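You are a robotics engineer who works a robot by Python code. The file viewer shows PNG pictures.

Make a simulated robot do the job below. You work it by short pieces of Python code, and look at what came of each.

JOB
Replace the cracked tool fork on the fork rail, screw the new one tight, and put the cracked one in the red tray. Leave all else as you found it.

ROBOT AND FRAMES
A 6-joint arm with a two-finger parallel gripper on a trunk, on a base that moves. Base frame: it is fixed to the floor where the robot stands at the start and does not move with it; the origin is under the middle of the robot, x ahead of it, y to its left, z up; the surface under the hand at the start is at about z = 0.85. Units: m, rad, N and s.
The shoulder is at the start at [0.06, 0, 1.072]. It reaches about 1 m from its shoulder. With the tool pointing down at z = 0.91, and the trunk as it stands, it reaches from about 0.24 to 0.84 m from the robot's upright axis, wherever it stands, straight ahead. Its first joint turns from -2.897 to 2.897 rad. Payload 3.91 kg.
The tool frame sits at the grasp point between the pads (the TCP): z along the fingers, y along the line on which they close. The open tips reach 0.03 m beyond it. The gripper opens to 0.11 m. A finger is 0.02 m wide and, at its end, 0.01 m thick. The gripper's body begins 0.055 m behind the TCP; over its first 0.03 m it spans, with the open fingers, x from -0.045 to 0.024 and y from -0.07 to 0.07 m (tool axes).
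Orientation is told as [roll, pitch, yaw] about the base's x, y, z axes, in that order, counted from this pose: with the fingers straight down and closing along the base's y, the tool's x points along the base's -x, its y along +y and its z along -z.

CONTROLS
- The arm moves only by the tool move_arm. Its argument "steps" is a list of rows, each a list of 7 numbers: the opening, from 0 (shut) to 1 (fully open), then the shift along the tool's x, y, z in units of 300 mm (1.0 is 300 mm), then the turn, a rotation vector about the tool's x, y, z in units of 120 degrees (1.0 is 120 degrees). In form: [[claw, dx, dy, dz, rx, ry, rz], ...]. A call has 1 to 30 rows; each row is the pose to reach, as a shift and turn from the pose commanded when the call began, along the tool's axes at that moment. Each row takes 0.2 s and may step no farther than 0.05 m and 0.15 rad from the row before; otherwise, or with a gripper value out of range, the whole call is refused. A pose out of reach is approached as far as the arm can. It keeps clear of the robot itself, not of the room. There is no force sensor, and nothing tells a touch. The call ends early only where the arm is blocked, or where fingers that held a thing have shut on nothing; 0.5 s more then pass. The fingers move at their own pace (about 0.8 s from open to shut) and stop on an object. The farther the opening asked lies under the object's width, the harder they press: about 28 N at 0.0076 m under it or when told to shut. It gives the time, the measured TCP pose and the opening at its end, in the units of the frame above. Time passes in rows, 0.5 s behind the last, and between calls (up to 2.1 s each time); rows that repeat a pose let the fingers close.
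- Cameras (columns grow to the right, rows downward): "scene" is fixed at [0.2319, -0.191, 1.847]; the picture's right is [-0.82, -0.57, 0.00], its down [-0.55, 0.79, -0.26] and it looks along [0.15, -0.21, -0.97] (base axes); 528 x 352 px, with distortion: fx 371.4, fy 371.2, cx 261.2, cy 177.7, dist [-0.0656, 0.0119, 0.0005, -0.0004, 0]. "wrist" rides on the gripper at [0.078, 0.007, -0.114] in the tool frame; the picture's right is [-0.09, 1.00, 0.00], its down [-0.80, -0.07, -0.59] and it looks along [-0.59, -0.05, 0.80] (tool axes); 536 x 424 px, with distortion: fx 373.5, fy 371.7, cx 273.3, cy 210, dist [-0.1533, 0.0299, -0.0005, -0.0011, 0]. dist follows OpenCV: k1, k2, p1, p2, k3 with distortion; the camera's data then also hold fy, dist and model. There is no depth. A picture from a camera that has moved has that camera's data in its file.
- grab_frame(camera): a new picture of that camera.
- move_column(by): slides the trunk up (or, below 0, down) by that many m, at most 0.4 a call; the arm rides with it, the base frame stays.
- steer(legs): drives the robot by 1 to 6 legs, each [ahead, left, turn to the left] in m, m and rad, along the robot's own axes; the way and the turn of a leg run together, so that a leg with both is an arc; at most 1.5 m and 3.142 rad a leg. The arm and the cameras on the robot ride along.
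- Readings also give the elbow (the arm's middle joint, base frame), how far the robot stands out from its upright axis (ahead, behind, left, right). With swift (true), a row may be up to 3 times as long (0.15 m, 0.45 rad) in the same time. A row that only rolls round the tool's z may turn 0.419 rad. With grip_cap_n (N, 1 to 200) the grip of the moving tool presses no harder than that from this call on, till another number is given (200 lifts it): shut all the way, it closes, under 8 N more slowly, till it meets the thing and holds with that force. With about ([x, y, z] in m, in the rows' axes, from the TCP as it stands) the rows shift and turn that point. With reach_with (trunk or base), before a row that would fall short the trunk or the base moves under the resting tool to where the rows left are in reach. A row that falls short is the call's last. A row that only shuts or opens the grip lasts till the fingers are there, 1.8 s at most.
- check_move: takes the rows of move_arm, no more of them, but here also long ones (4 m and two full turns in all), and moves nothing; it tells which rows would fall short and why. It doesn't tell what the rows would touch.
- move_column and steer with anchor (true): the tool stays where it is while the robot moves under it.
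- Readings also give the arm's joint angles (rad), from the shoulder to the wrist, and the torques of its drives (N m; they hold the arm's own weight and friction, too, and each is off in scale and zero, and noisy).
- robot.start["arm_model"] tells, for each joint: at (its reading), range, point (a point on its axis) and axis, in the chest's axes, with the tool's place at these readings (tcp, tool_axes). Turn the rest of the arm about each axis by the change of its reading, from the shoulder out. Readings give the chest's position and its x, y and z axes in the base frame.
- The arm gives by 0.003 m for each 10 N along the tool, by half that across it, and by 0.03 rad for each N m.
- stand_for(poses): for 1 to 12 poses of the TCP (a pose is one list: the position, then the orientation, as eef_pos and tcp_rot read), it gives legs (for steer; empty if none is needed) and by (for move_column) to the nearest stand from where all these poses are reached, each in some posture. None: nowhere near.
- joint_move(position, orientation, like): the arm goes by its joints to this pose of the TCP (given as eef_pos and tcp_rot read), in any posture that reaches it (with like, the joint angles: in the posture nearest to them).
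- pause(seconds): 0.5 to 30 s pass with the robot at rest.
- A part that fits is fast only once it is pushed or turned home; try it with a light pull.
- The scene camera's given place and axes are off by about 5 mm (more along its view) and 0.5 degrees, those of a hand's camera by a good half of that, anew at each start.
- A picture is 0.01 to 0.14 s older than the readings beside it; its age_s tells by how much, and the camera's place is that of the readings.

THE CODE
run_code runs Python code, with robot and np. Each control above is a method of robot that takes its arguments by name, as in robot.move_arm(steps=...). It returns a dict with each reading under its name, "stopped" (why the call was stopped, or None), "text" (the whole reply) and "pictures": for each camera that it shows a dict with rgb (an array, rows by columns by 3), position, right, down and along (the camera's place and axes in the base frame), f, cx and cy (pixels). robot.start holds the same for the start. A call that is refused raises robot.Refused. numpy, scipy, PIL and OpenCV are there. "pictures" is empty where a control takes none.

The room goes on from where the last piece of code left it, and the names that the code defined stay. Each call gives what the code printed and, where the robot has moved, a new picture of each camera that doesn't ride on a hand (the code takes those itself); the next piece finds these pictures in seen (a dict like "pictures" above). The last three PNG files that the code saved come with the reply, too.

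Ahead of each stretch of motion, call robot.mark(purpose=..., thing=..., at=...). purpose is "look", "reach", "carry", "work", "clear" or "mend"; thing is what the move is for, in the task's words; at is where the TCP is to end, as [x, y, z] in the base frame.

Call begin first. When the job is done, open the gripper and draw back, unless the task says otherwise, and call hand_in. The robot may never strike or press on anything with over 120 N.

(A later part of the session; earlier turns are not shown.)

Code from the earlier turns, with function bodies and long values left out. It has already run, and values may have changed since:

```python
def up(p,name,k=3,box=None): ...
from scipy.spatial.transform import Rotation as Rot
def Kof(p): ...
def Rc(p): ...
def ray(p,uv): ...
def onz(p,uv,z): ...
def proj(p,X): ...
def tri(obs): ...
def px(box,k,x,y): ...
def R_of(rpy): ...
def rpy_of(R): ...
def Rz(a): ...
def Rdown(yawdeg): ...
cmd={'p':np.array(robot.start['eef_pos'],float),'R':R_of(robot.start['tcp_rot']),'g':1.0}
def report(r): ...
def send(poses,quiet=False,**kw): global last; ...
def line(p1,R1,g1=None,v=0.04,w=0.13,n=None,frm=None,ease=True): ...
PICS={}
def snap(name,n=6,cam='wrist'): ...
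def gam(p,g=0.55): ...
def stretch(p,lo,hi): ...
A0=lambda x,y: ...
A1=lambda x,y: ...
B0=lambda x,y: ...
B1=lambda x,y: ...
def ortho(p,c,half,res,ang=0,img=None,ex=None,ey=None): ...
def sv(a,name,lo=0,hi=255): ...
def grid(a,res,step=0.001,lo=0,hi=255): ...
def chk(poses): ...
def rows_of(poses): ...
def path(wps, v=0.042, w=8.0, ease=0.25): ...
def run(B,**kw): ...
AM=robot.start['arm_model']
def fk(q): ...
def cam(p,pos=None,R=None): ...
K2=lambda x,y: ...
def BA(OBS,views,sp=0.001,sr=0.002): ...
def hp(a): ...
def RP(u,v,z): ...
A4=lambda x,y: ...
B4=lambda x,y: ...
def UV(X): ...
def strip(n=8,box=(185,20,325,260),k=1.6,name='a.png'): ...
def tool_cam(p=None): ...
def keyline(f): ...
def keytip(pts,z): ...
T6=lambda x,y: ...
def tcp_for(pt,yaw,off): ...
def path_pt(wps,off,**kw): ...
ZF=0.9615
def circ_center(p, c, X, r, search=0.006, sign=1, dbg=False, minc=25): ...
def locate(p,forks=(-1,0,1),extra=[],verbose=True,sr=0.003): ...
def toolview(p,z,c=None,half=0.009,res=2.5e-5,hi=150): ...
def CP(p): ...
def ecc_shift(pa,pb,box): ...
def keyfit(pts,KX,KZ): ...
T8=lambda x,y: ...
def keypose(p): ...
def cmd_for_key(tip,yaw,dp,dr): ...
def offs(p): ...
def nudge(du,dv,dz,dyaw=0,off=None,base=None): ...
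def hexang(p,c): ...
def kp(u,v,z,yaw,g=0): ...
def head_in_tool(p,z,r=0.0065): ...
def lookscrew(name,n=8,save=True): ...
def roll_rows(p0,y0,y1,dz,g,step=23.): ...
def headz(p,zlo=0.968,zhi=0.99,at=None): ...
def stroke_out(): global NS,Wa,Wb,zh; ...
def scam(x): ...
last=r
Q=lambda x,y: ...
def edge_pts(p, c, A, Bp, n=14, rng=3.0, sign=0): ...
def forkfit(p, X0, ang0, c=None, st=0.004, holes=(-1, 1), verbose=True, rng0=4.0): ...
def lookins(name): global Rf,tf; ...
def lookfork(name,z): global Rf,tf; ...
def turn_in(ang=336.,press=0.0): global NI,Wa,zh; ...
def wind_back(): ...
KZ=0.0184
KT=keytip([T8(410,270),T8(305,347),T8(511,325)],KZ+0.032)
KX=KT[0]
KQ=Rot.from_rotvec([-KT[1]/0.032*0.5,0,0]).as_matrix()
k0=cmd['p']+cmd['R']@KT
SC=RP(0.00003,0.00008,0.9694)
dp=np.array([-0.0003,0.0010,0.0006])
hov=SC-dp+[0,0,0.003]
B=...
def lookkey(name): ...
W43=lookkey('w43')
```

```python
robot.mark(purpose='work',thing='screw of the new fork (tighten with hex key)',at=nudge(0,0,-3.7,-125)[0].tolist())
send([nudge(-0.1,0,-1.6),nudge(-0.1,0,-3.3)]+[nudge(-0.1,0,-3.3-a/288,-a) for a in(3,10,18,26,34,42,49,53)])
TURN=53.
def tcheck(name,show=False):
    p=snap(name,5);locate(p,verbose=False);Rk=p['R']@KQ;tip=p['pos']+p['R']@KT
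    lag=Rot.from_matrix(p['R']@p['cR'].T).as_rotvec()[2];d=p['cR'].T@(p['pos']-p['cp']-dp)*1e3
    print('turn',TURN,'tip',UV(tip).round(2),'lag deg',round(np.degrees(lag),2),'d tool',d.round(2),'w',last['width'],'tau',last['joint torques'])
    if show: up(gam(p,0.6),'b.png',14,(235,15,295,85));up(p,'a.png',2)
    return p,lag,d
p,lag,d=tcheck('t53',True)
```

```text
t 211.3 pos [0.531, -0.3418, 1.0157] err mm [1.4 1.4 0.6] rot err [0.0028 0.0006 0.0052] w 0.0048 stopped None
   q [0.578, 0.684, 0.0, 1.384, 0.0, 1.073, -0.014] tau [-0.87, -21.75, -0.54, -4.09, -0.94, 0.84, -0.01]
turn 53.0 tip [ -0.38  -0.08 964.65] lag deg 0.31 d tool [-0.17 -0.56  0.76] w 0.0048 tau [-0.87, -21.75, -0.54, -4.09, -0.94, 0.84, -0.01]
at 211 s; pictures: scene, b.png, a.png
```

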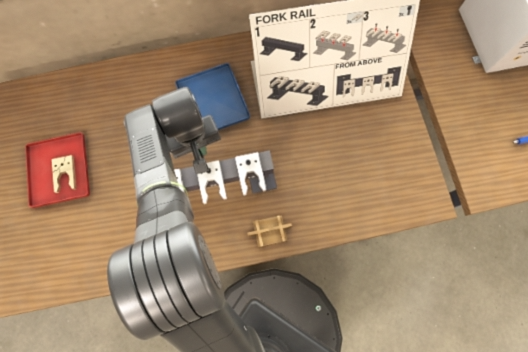

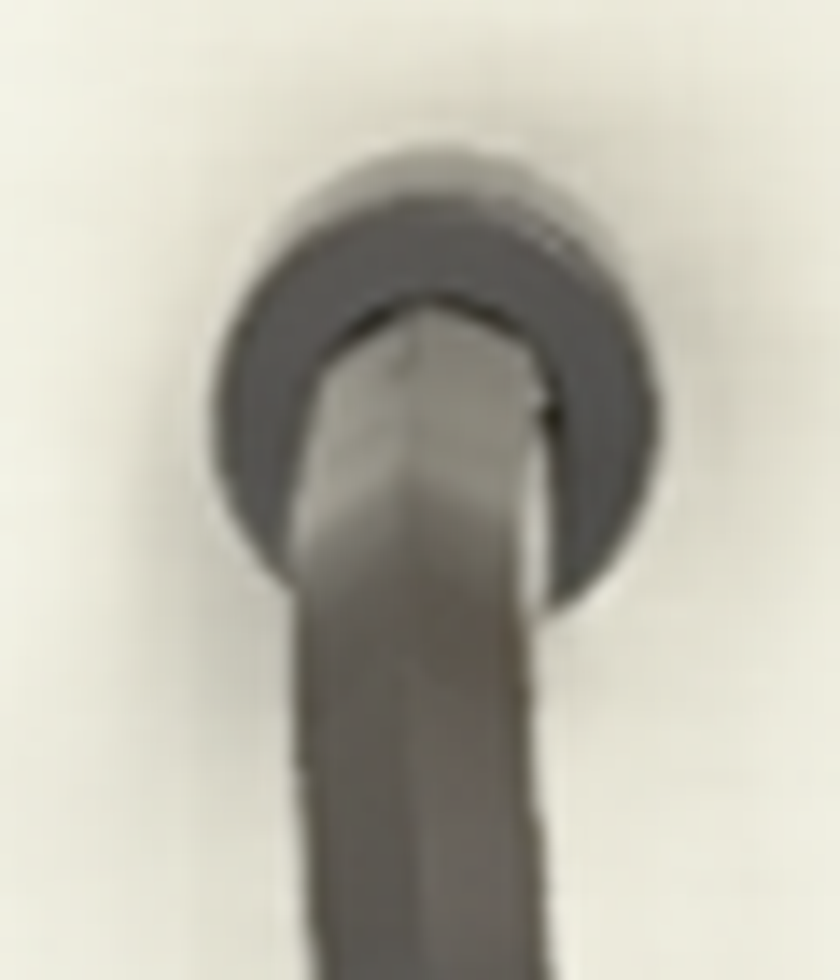

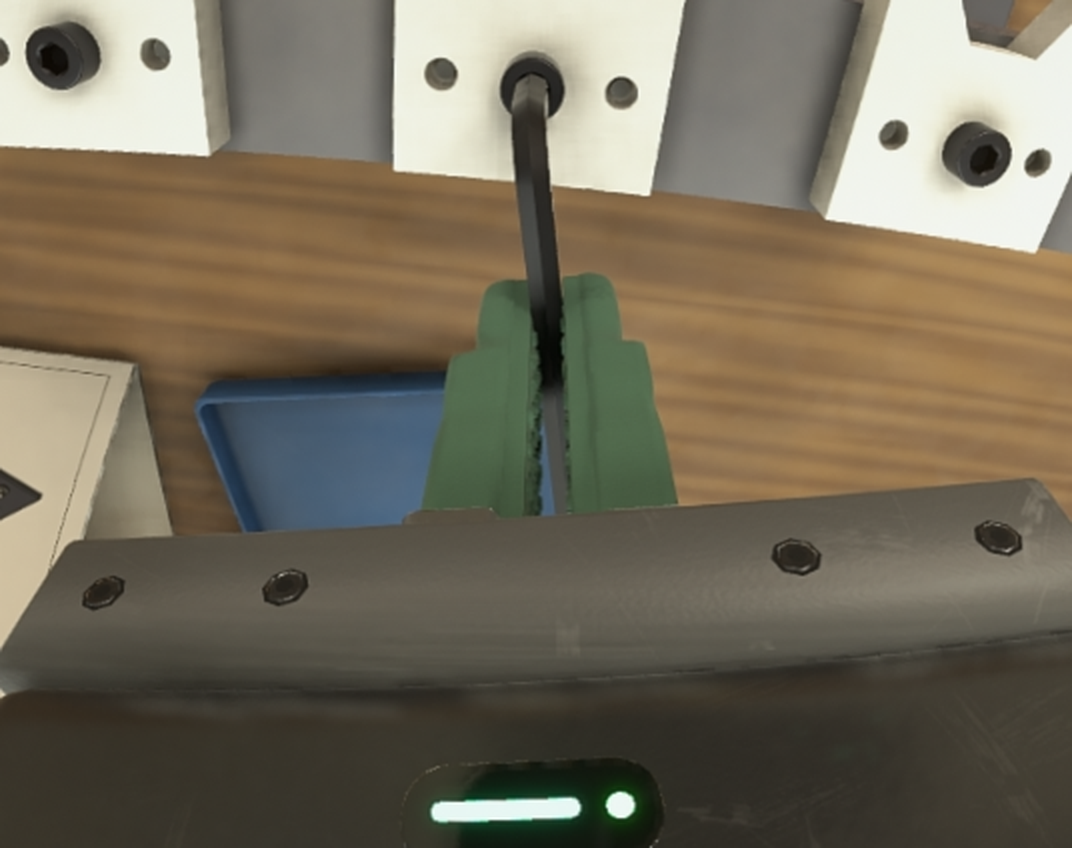

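```python
def tstep(a):
    global TURN
    TURN+=a;r=send([nudge(0,0,-a/288,-a)],quiet=True);return tcheck('t%d'%TURN,True)
for i in range(16):
    p,lag,d=tstep(7.)
    tau=last['joint torques']
    if last['stopped'] or abs(tau[6]+0.04)>0.17 or abs(tau[0]+0.5)>2.5 or abs(lag)>0.016 or abs(d[1])>1.5 or last['width']>0.0054: break
```

```text
turn 60.0 tip [ -0.36   0.   964.55] lag deg 0.29 d tool [-0.19 -0.47  0.83] w 0.0048 tau [-0.03, -20.58, -0.27, -4.56, -0.73, 1.01, -0.01]
turn 67.0 tip [ -0.77   0.08 964.39] lag deg 0.41 d tool [-0.23 -0.99  0.96] w 0.0048 tau [0.13, -20.05, -0.38, -4.78, -1.24, 0.73, -0.11]
turn 74.0 tip [ -0.67   0.26 964.69] lag deg 0.11 d tool [-0.18 -1.02  0.63] w 0.0048 tau [-1.34, -21.91, -0.42, -5.62, -0.76, 0.56, -0.02]
turn 81.0 tip [ -0.53   0.32 964.63] lag deg 0.62 d tool [-0.22 -0.48  0.66] w 0.0048 tau [-0.74, -20.91, -0.42, -4.8, -0.76, 0.7, -0.05]
turn 88.0 tip [ -0.45   0.43 964.75] lag deg 0.28 d tool [-0.2  -0.68  0.51] w 0.0048 tau [-0.77, -21.29, 0.04, -4.71, -0.39, 0.35, 0.05]
turn 95.0 tip [ -0.44   0.57 964.81] lag deg 0.12 d tool [-0.18 -0.81  0.41] w 0.0048 tau [-1.54, -21.71, -0.31, -5.55, -0.58, 0.67, 0.03]
turn 102.0 tip [ -0.36   0.62 964.9 ] lag deg 0.36 d tool [-0.17 -0.54  0.27] w 0.0048 tau [-1.14, -21.1, -0.39, -6.21, -0.69, 0.48, -0.01]
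turn 109.0 tip [ -0.15   0.77 964.74] lag deg 0.17 d tool [-0.07 -0.67  0.44] w 0.0048 tau [-1.5, -21.33, -0.3, -6.84, -0.75, 0.1, 0.01]
turn 116.0 tip [ -0.12   0.87 964.64] lag deg 0.45 d tool [-0.09 -0.5   0.5 ] w 0.0048 tau [-1.32, -20.43, -0.25, -5.04, -0.84, 0.37, -0.07]
turn 123.0 tip [  0.12   0.77 964.89] lag deg 0.41 d tool [-0.03 -0.3   0.22] w 0.0048 tau [0.03, -19.9, -0.16, -5.75, -0.77, 0.06, -0.07]
turn 130.0 tip [  0.26  -0.51 964.95] lag deg 0.02 d tool [-0.46  0.65  0.08] w 0.0048 tau [-0.84, -20.96, -0.13, -5.83, -0.92, 0.35, 0.04]
turn 137.0 tip [  0.35   0.19 964.9 ] lag deg -0.0 d tool [-0.09  0.04  0.1 ] w 0.0048 tau [0.43, -21.23, 0.06, -5.25, -0.8, 0.78, 0.05]
turn 144.0 tip [  0.35   0.19 964.86] lag deg -0.0 d tool [-0.08  0.06  0.1 ] w 0.0048 tau [0.51, -20.21, 0.01, -5.3, -0.84, 0.87, 0.12]
turn 151.0 tip [  0.35   0.19 964.83] lag deg 0.0 d tool [-0.08  0.06  0.1 ] w 0.0049 tau [0.36, -20.68, -0.21, -5.12, -1.02, 0.82, 0.15]
at 219 s; pictures: scene, b.png, a.png
```

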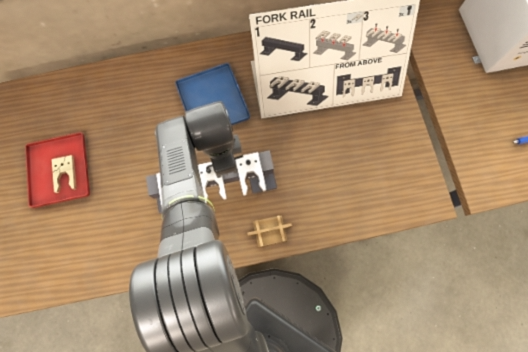

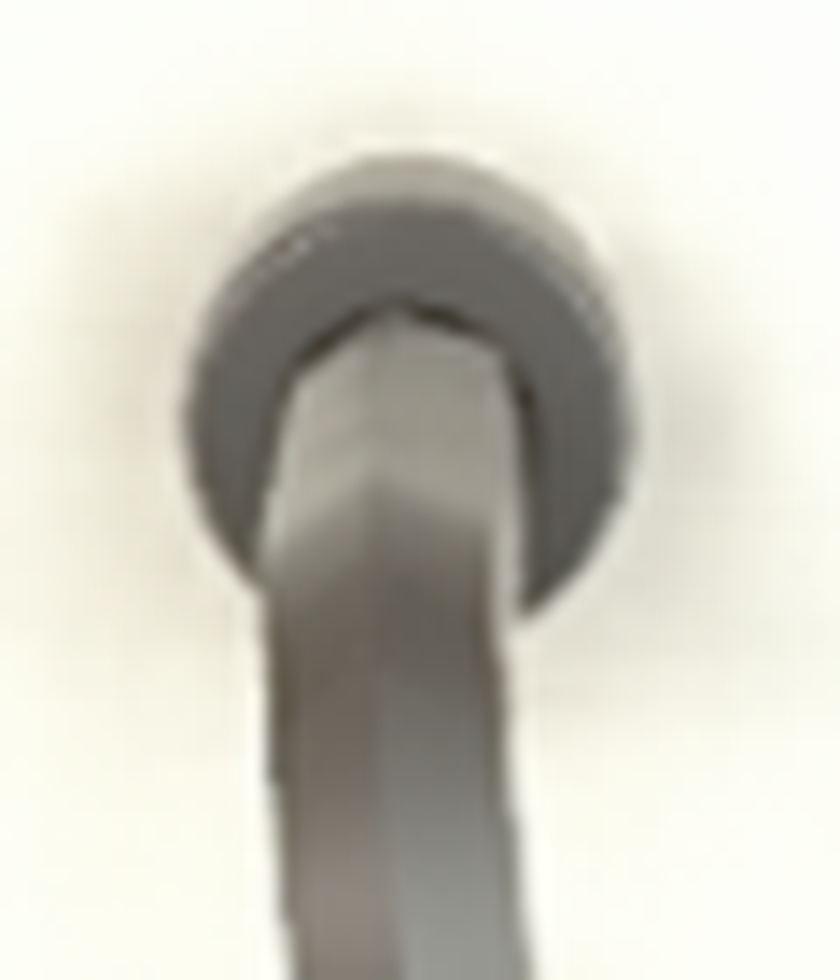

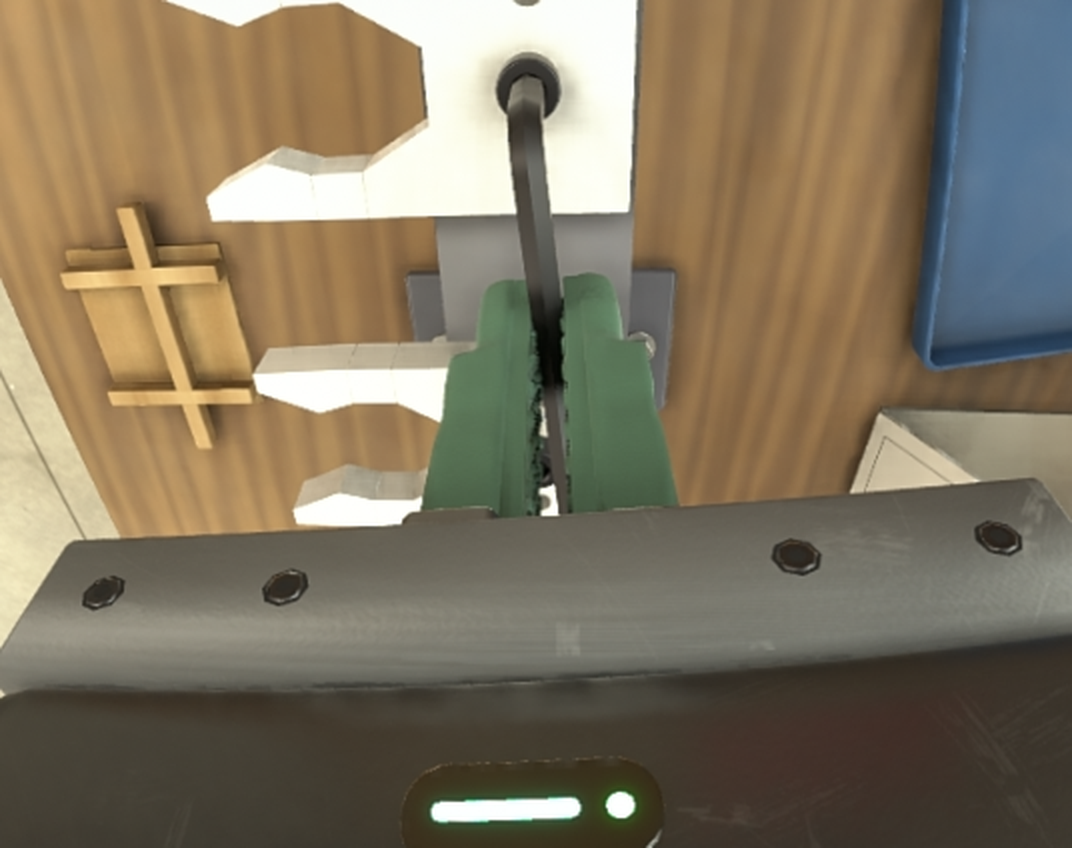

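```python
def keyline2(p):
    pts=[];tc=tool_cam(p)
    for s in(-1,1):
        e=edge_pts(p,tc,np.array([0.016,s*0.003-0.0003,KZ]),np.array([0.034,s*0.003-0.0006,KZ]),20,4.5)
        a=np.array([onz(tc,uv,KZ) for uv in e]);pts.append(np.median(a[:,1]))
    return np.mean(pts)*1e3
def tcheck(name,show=True,p=None):
    p=snap(name,5) if p is None else p
    t,R=forkfit(p,RP(0,0,ZF),46.45,verbose=False,holes=())
    print(name,'apparent fork',UV(t).round(2),'ang',round(np.degrees(np.arctan2(R[1,0],R[0,0])),2),'key y at 25mm',round(keyline2(p),2),'w',p['w'],'tau',last['joint torques'] if show else '')
    if show: up(gam(p,0.6),'b.png',14,(235,15,295,85));up(p,'a.png',2)
    return p
for n in('t109','t123','t130','t137','t144','t151'): tcheck(n,False,PICS[n])
for i in range(2):
    p=tstep(6.)
    if last['stopped'] or last['joint torques'][6]>0.4 or last['width']>0.0056: break
```

```text
t109 apparent fork [  0.57  -0.43 962.  ] ang 46.66 key y at 25mm -0.05 w 0.0048 tau 
t123 apparent fork [  0.52  -0.47 962.18] ang 46.48 key y at 25mm -0.09 w 0.0048 tau 
t130 apparent fork [  0.35  -0.26 962.09] ang 46.29 key y at 25mm -0.13 w 0.0048 tau 
t137 apparent fork [  0.2   -0.06 962.03] ang 46.5 key y at 25mm -0.19 w 0.0048 tau 
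t144 apparent fork [  0.17   0.01 961.97] ang 46.13 key y at 25mm -0.25 w 0.0048 tau 
t151 apparent fork [  0.13   0.3  961.95] ang 45.46 key y at 25mm -0.35 w 0.0049 tau 
t157 apparent fork [  0.17   0.51 961.81] ang 45.5 key y at 25mm -0.53 w 0.0049 tau [0.26, -20.07, -0.1, -4.87, -0.55, 1.0, 0.37]
t163 apparent fork [  0.1    1.08 961.67] ang 45.37 key y at 25mm -0.72 w 0.0052 tau [-0.13, -19.96, -0.31, -5.0, -0.59, 1.1, 0.45]
at 220 s; pictures: scene, b.png, a.png
```

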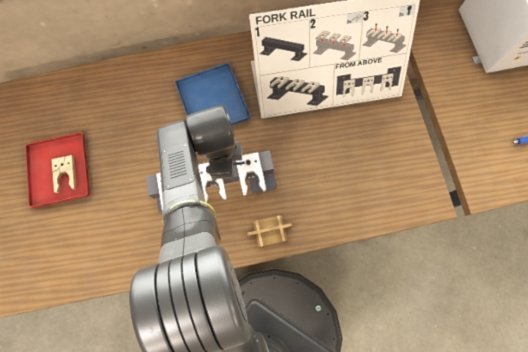

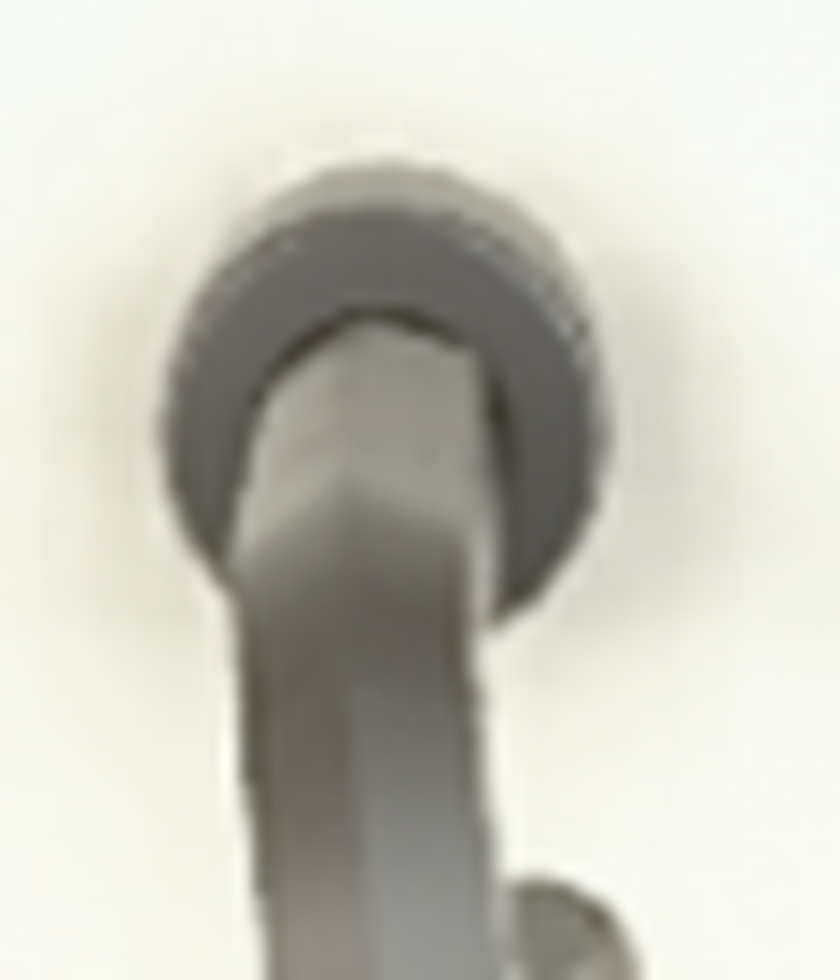

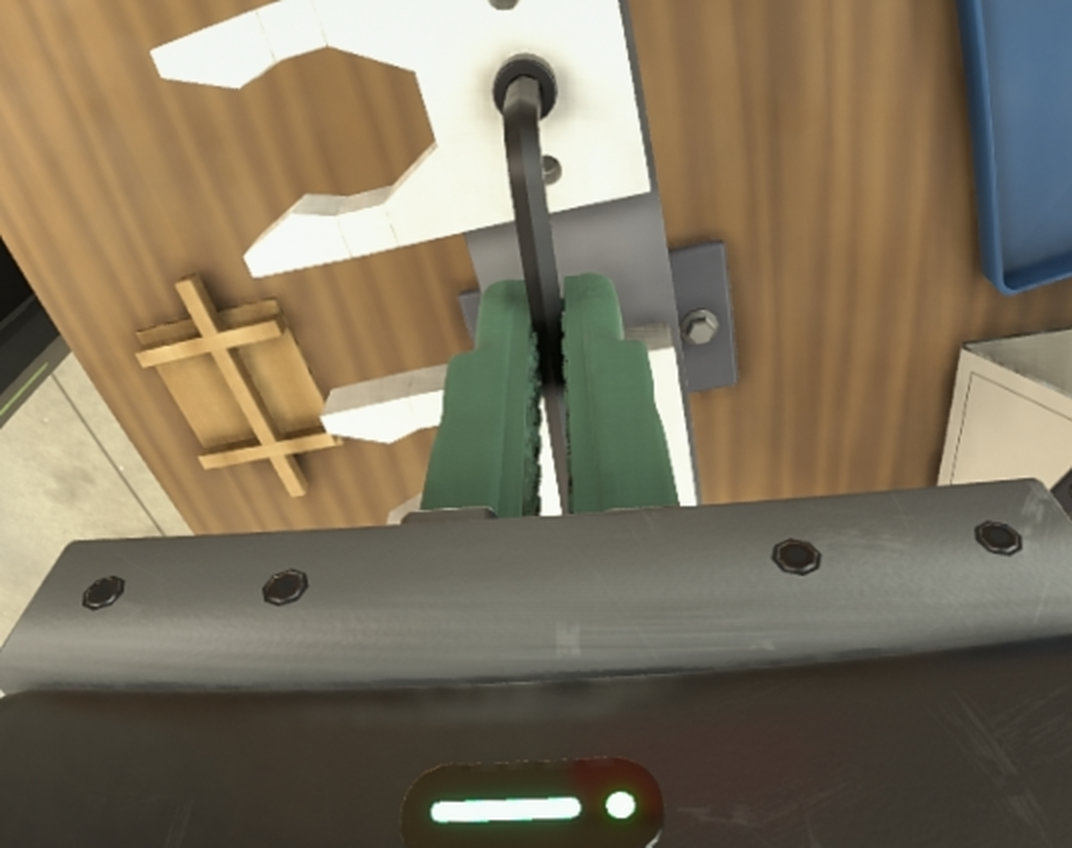

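```python
LEAD=0.
def tstep2(a,lead):
    global TURN,LEAD
    TURN+=a;LEAD+=lead;ps=[]
    for s in(0.5,1):
        p,R,g=nudge(0,0,-a*s/288,-a*s,off=KT+[0,(LEAD-lead)*1e-3,0]);ps.append((p+R@[0,-lead*s*1e-3,0],R,g))
    send(ps,quiet=True);p=snap('t%d_%d'%(TURN,LEAD),5)
    t,R=forkfit(p,TF[0],TF[1],verbose=False,holes=(),st=0.02,rng0=6.0);ang=np.degrees(np.arctan2(R[1,0],R[0,0]));TF[:]=[t,ang]
    ky=keyline2(p);tau=last['joint torques'];er=Rot.from_matrix(p['tR']@p['cR'].T).as_rotvec()
    print('turn',TURN,'lead',LEAD,'app fork',UV(t).round(2),round(ang,2),'key y',round(ky,2),'key turned',round(TURN-(46.55-ang)+np.degrees((ky+0.05)/25),1),'w',p['w'],'\n    tau',tau,'pos err tool',(p['cR'].T@(p['tp']-p['cp']-[0.001,0.001,0])*1e3).round(1),'rot err',(p['cR'].T@er).round(3),last['stopped'])
    up(gam(p,0.6),'b.png',14,(235,15,295,85));up(p,'a.png',2);return p
TF=[RP(0.0001,0.002,ZF),45.4]
p=tstep2(4.,2.0)
```

```text
turn 167.0 lead 2.0 app fork [  0.64   3.   961.65] 45.96 key y -0.63 key turned 165.1 w 0.0051 
    tau [0.62, -19.59, -0.13, -2.55, -0.34, 2.37, 0.28] pos err tool [-1.   3.8  0.3] rot err [-0.    -0.002 -0.015] None
at 221 s; pictures: scene, b.png, a.png
```

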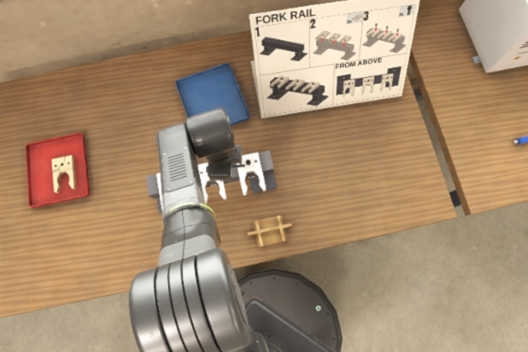

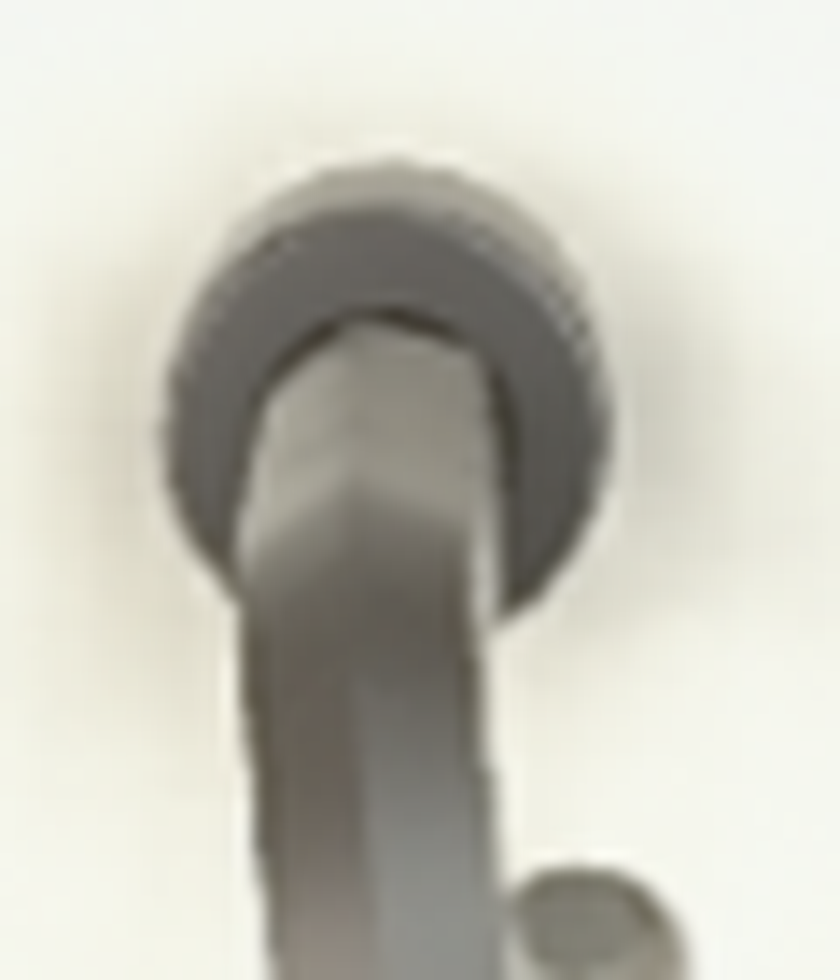

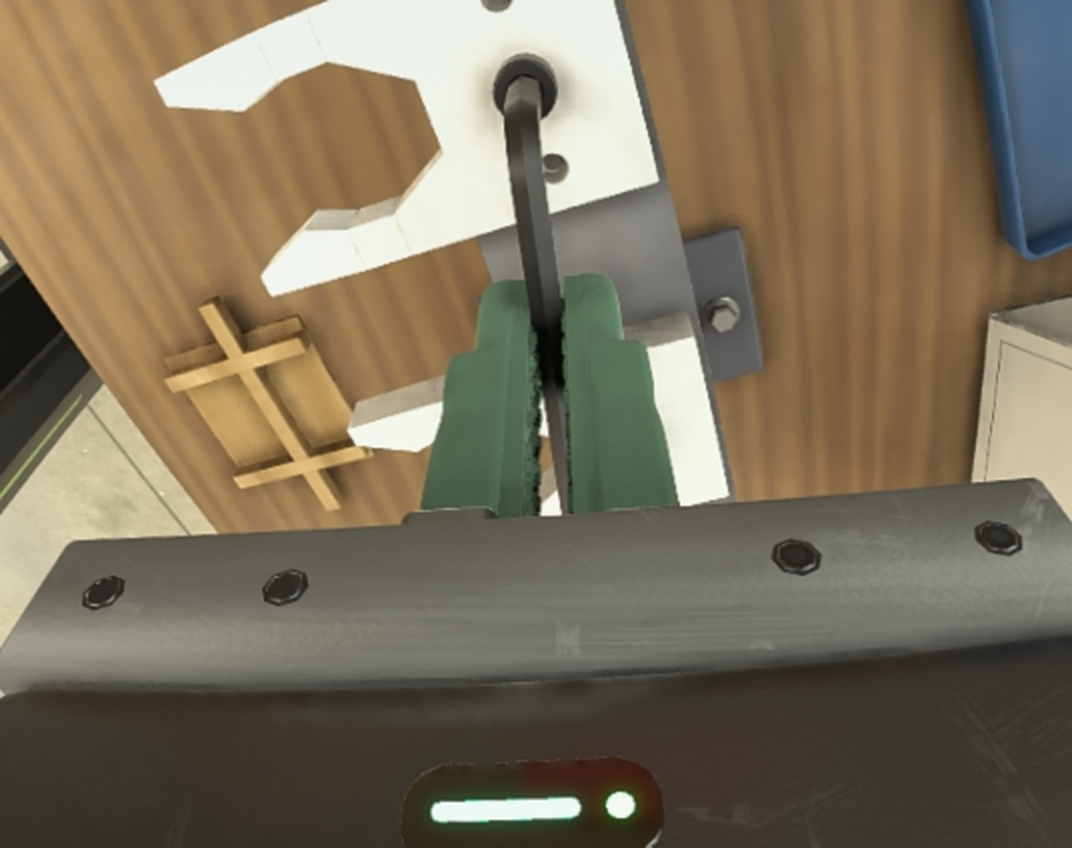

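```python
for i in range(2):
    p=tstep2(7.,1.0)
    if last['stopped'] or last['width']>0.0057: break
```

```text
turn 174.0 lead 3.0 app fork [  1.19   3.71 961.55] 45.75 key y -0.57 key turned 172.0 w 0.0051 
    tau [0.39, -19.96, -0.61, -1.44, -0.07, 3.02, 0.35] pos err tool [ 0.6  4.5 -0.1] rot err [-0.002 -0.002 -0.012] None
turn 181.0 lead 4.0 app fork [  2.08   4.33 961.53] 45.6 key y -0.54 key turned 178.9 w 0.0051 
    tau [-2.52, -19.04, -0.68, -0.47, 0.89, 3.4, 0.31] pos err tool [0.6 5.8 0.1] rot err [-0.002 -0.005 -0.016] None
at 223 s; pictures: scene, b.png, a.png
```

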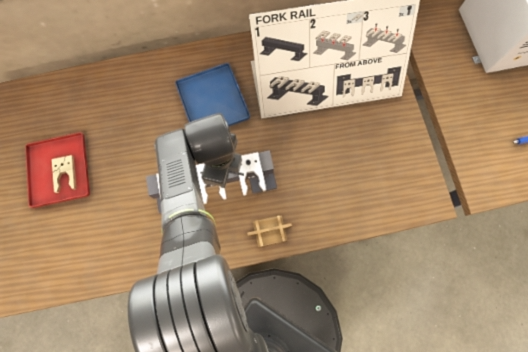

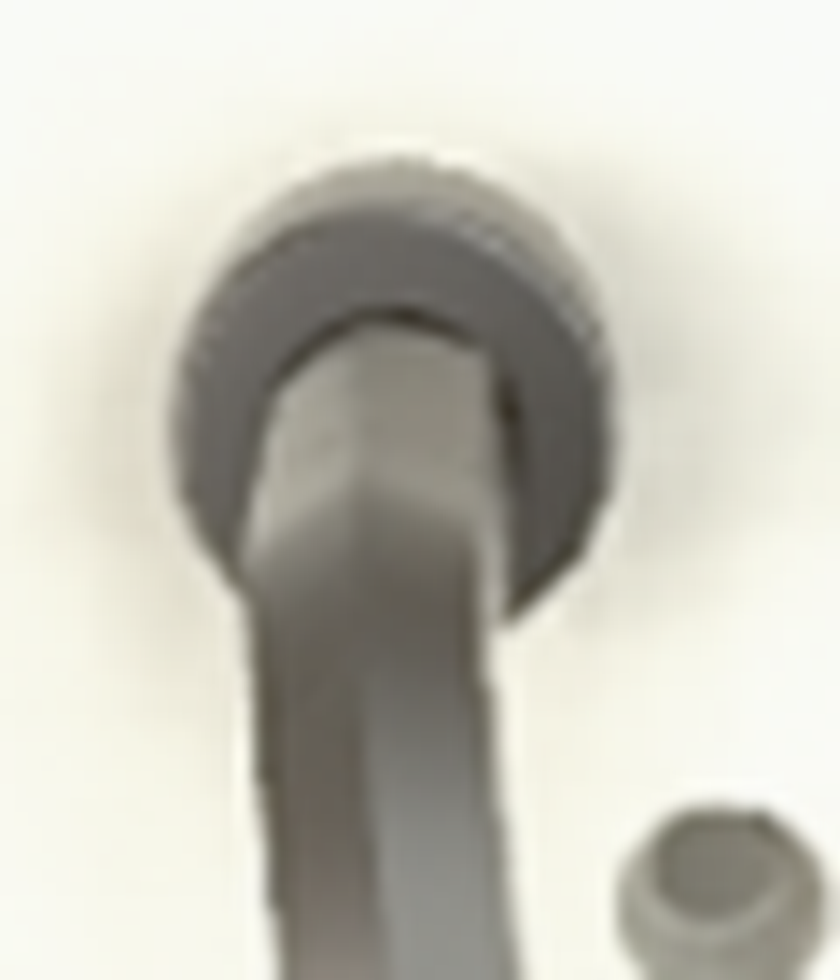

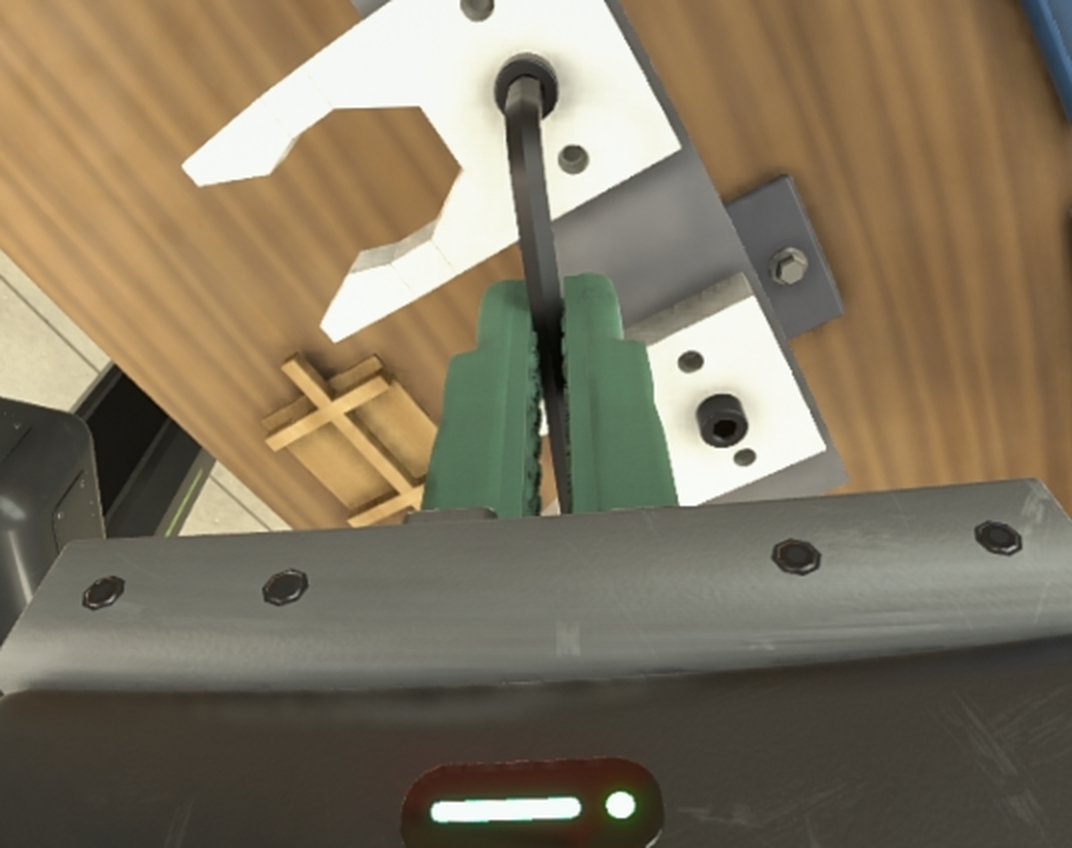

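```python
def wrench(p,tau):
    # torque about the screw from wrist roll torque and tangential force (joints 1,4,5,6 against their free values)
    q=p['q'];R=np.eye(3);o=np.zeros(3);J=[]
    f,_=fk(q);pt=f+p['cR']@[0,0,KZ];d=p['cR']@[0,-1,0]
    for i in(0,1,3,4,5):
        a=np.array(AM['axis'][i]);a/=np.linalg.norm(a);c=np.array(AM['point'][i]);J.append(np.cross(R@a,pt-(R@c+o))@d)
        Qm=Rot.from_rotvec(a*(q[i]-AM['at'][i])).as_matrix();o=R@(c-Qm@c)+o;R=R@Qm
    J=np.array(J);dt=np.array(tau)[[0,1,3,4,5]]-[-0.5,-20.8,-5.9,-1.0,0.12];w=1/np.array([0.6,2,0.8,0.15,0.15])**2
    F=(J*dt*w).sum()/(J*J*w).sum();return F,F*KX+tau[6]+0.04
F,T=wrench(p,last['joint torques']);print(F,T)
for i in range(2):
    p=tstep2(7.,1.0);Tp=T;F,T=wrench(p,last['joint torques']);print('    F',round(F,1),'T',round(T,2))
    if last['stopped'] or last['width']>0.0058 or T<Tp or T>2.0: break
```

```text
16.030438648414705 1.0701022182889053
turn 188.0 lead 5.0 app fork [  3.22   4.97 961.61] 45.81 key y -0.53 key turned 186.2 w 0.0051 
    tau [-4.22, -18.64, -0.28, -0.31, 2.18, 2.8, 0.36] pos err tool [ 0.7  6.3 -0.1] rot err [-0.007 -0.004 -0.012] None
    F 17.9 T 1.21
turn 195.0 lead 6.0 app fork [  4.2    5.12 961.84] 45.7 key y -0.47 key turned 193.2 w 0.0051 
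    tau [-6.43, -19.04, -0.02, 0.16, 2.8, 3.76, 0.26] pos err tool [-0.6  7.2 -1.2] rot err [-0.007 -0.001 -0.012] None
    F 23.4 T 1.35
at 224 s; pictures: scene, b.png, a.png
```

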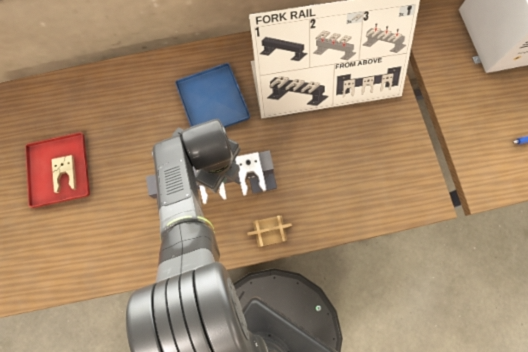

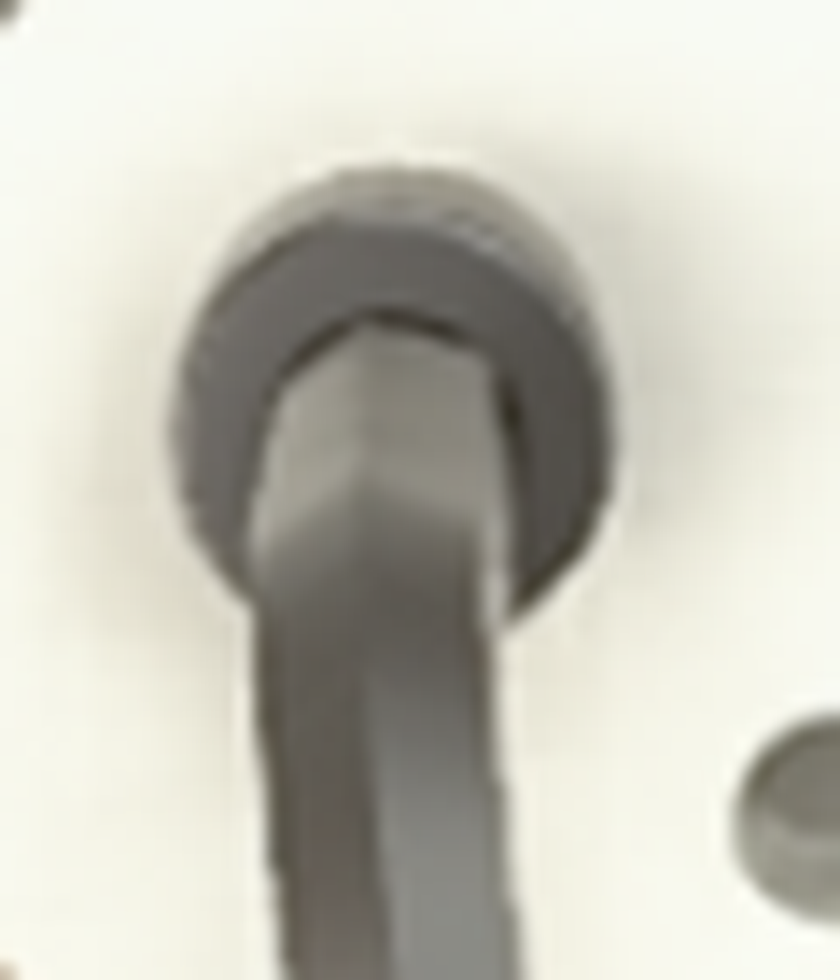

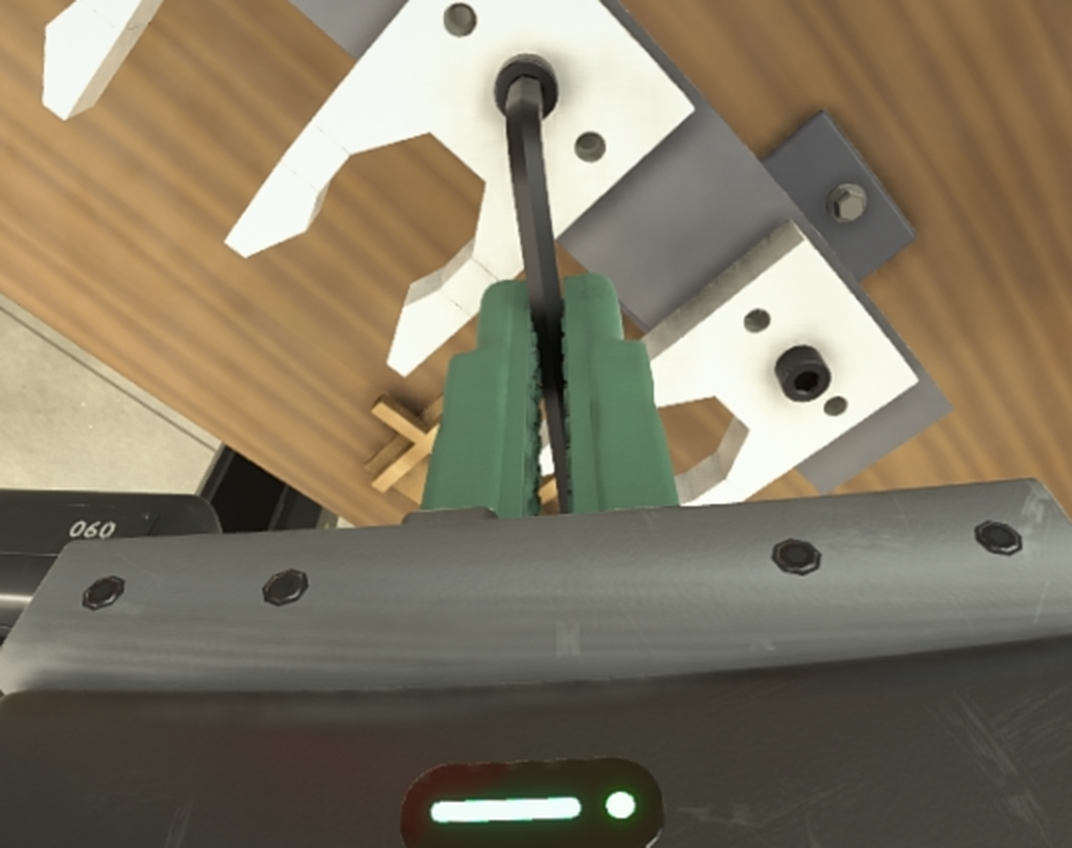

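```python
for a in(9.,9.,9.):
    p=tstep2(a,0.9);Tp=T;F,T=wrench(p,last['joint torques']);print('    F',round(F,1),'T',round(T,2),'q7',last['joint angles'][6])
    if last['stopped'] or last['width']>0.006 or T<Tp or T>2.0: break
```

```text
turn 204.0 lead 6.9 app fork [  5.67   5.   962.16] 45.57 key y -0.48 key turned 202.0 w 0.0052 
    tau [-8.32, -17.72, -0.15, 0.18, 3.36, 3.72, 0.32] pos err tool [ 0.   8.4 -1. ] rot err [-0.009  0.    -0.01 ] None
    F 26.2 T 1.54 q7 2.58
turn 213.0 lead 7.800000000000001 app fork [  7.4    4.49 962.42] 45.45 key y -0.75 key turned 210.3 w 0.0053 
    tau [-9.83, -17.52, -0.31, 0.03, 4.3, 3.02, 0.36] pos err tool [ 0.3  9.4 -0. ] rot err [-0.012  0.    -0.008] None
    F 29.2 T 1.71 q7 2.758
turn 222.0 lead 8.700000000000001 app fork [  9.35   3.5  964.03] 45.21 key y -0.98 key turned 218.5 w 0.0055 
    tau [-11.72, -18.1, -0.34, -1.98, 4.83, 2.06, 0.49] pos err tool [-0.9 11.7 -0.7] rot err [-0.019  0.001 -0.015] None
    F 31.2 T 1.93 q7 2.932
at 227 s; pictures: scene, b.png, a.png
```

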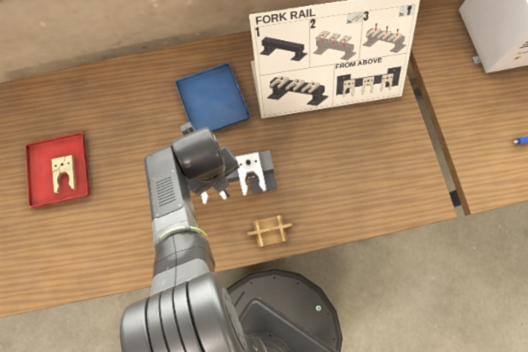

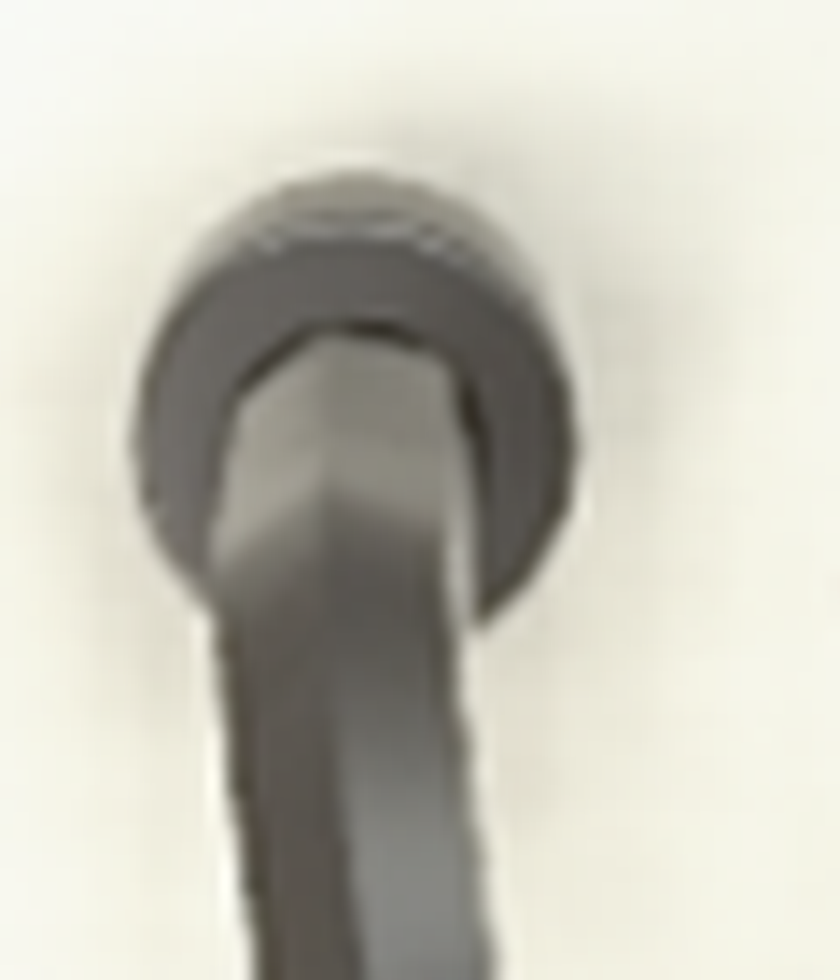

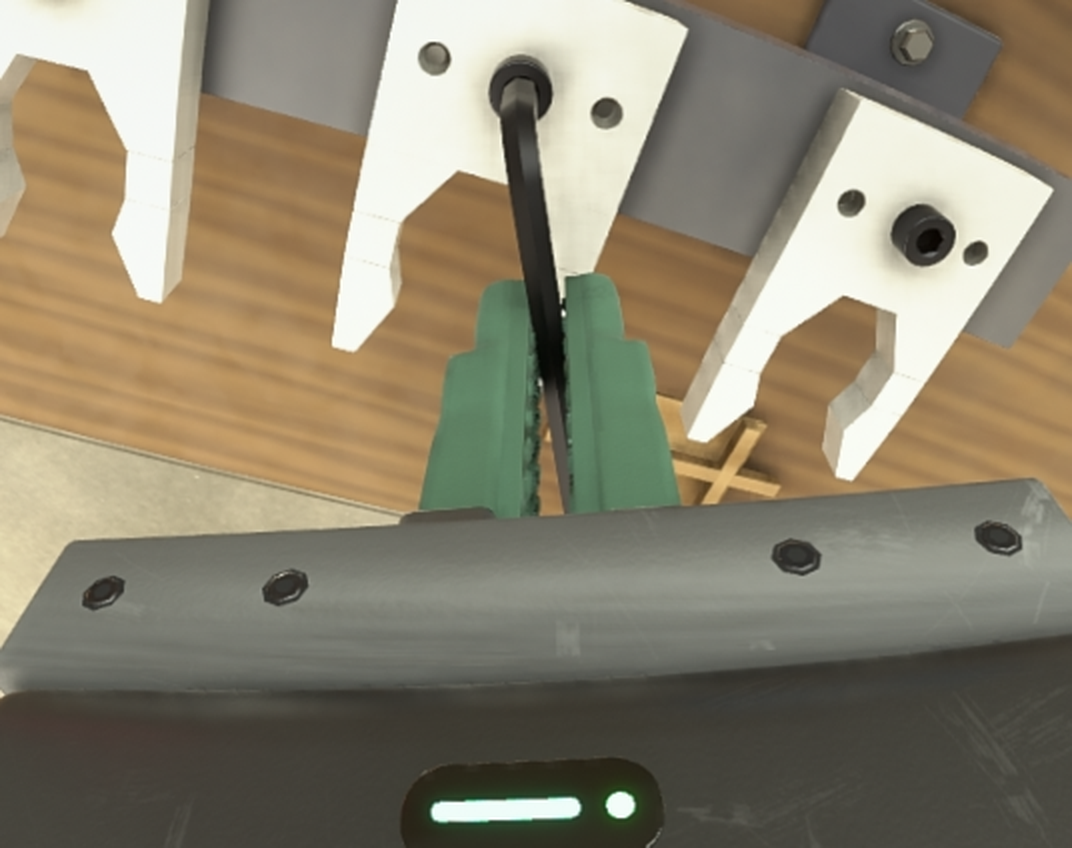

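```python
p=tstep2(3.,1.6);F,T=wrench(p,last['joint torques']);print('    F',round(F,1),'T',round(T,2),'q7',last['joint angles'][6])
ps=[]
for s in(0.35,0.75,1):
    pp,R,g=nudge(0,0,0.5*s,4.0*s,off=KT+[0,LEAD*1e-3,0]);ps.append((pp+R@[0,LEAD*s*1e-3,0],R,g))
robot.mark(purpose='work',thing='hex key out of the screw',at=(ps[-1][0]+[0,0,0.018]).tolist())
send(ps)
W46=lookkey('w46');up(W46,'a.png',2)
```

```text
turn 225.0 lead 10.3 app fork [ 11.37   4.49 960.68] 45.55 key y -0.71 key turned 222.5 w 0.0055 
    tau [-12.91, -18.44, -0.49, -2.57, 5.62, 2.16, 0.3] pos err tool [ 0.1 12.2 -0.2] rot err [-0.019  0.001 -0.011] None
    F 35.2 T 1.92 q7 2.998
t 228.3 pos [0.4507, -0.3037, 1.0155] err mm [1.3 0.  0.5] rot err [-0.0013 -0.0006  0.0012] w 0.005 stopped None
   q [0.602, 0.525, 0.0, 1.656, -0.003, 0.958, 2.901] tau [-0.6, -18.38, -0.25, -4.62, -0.95, 0.81, -0.07]
n 4 res px [-0.03  0.    0.1  -0.03 -0.18  0.12  0.06 -0.07] 
  true-cmd mm [0.22 1.2  0.73] rot [-0.      0.0026 -0.0039]
key tip [  0.73  -0.05 965.24] rpy [ -0.17  -0.14 159.28]
head centre [  0.2   -0.06 969.4 ] 0.69
at 228 s; pictures: scene, b.png, a.png
```

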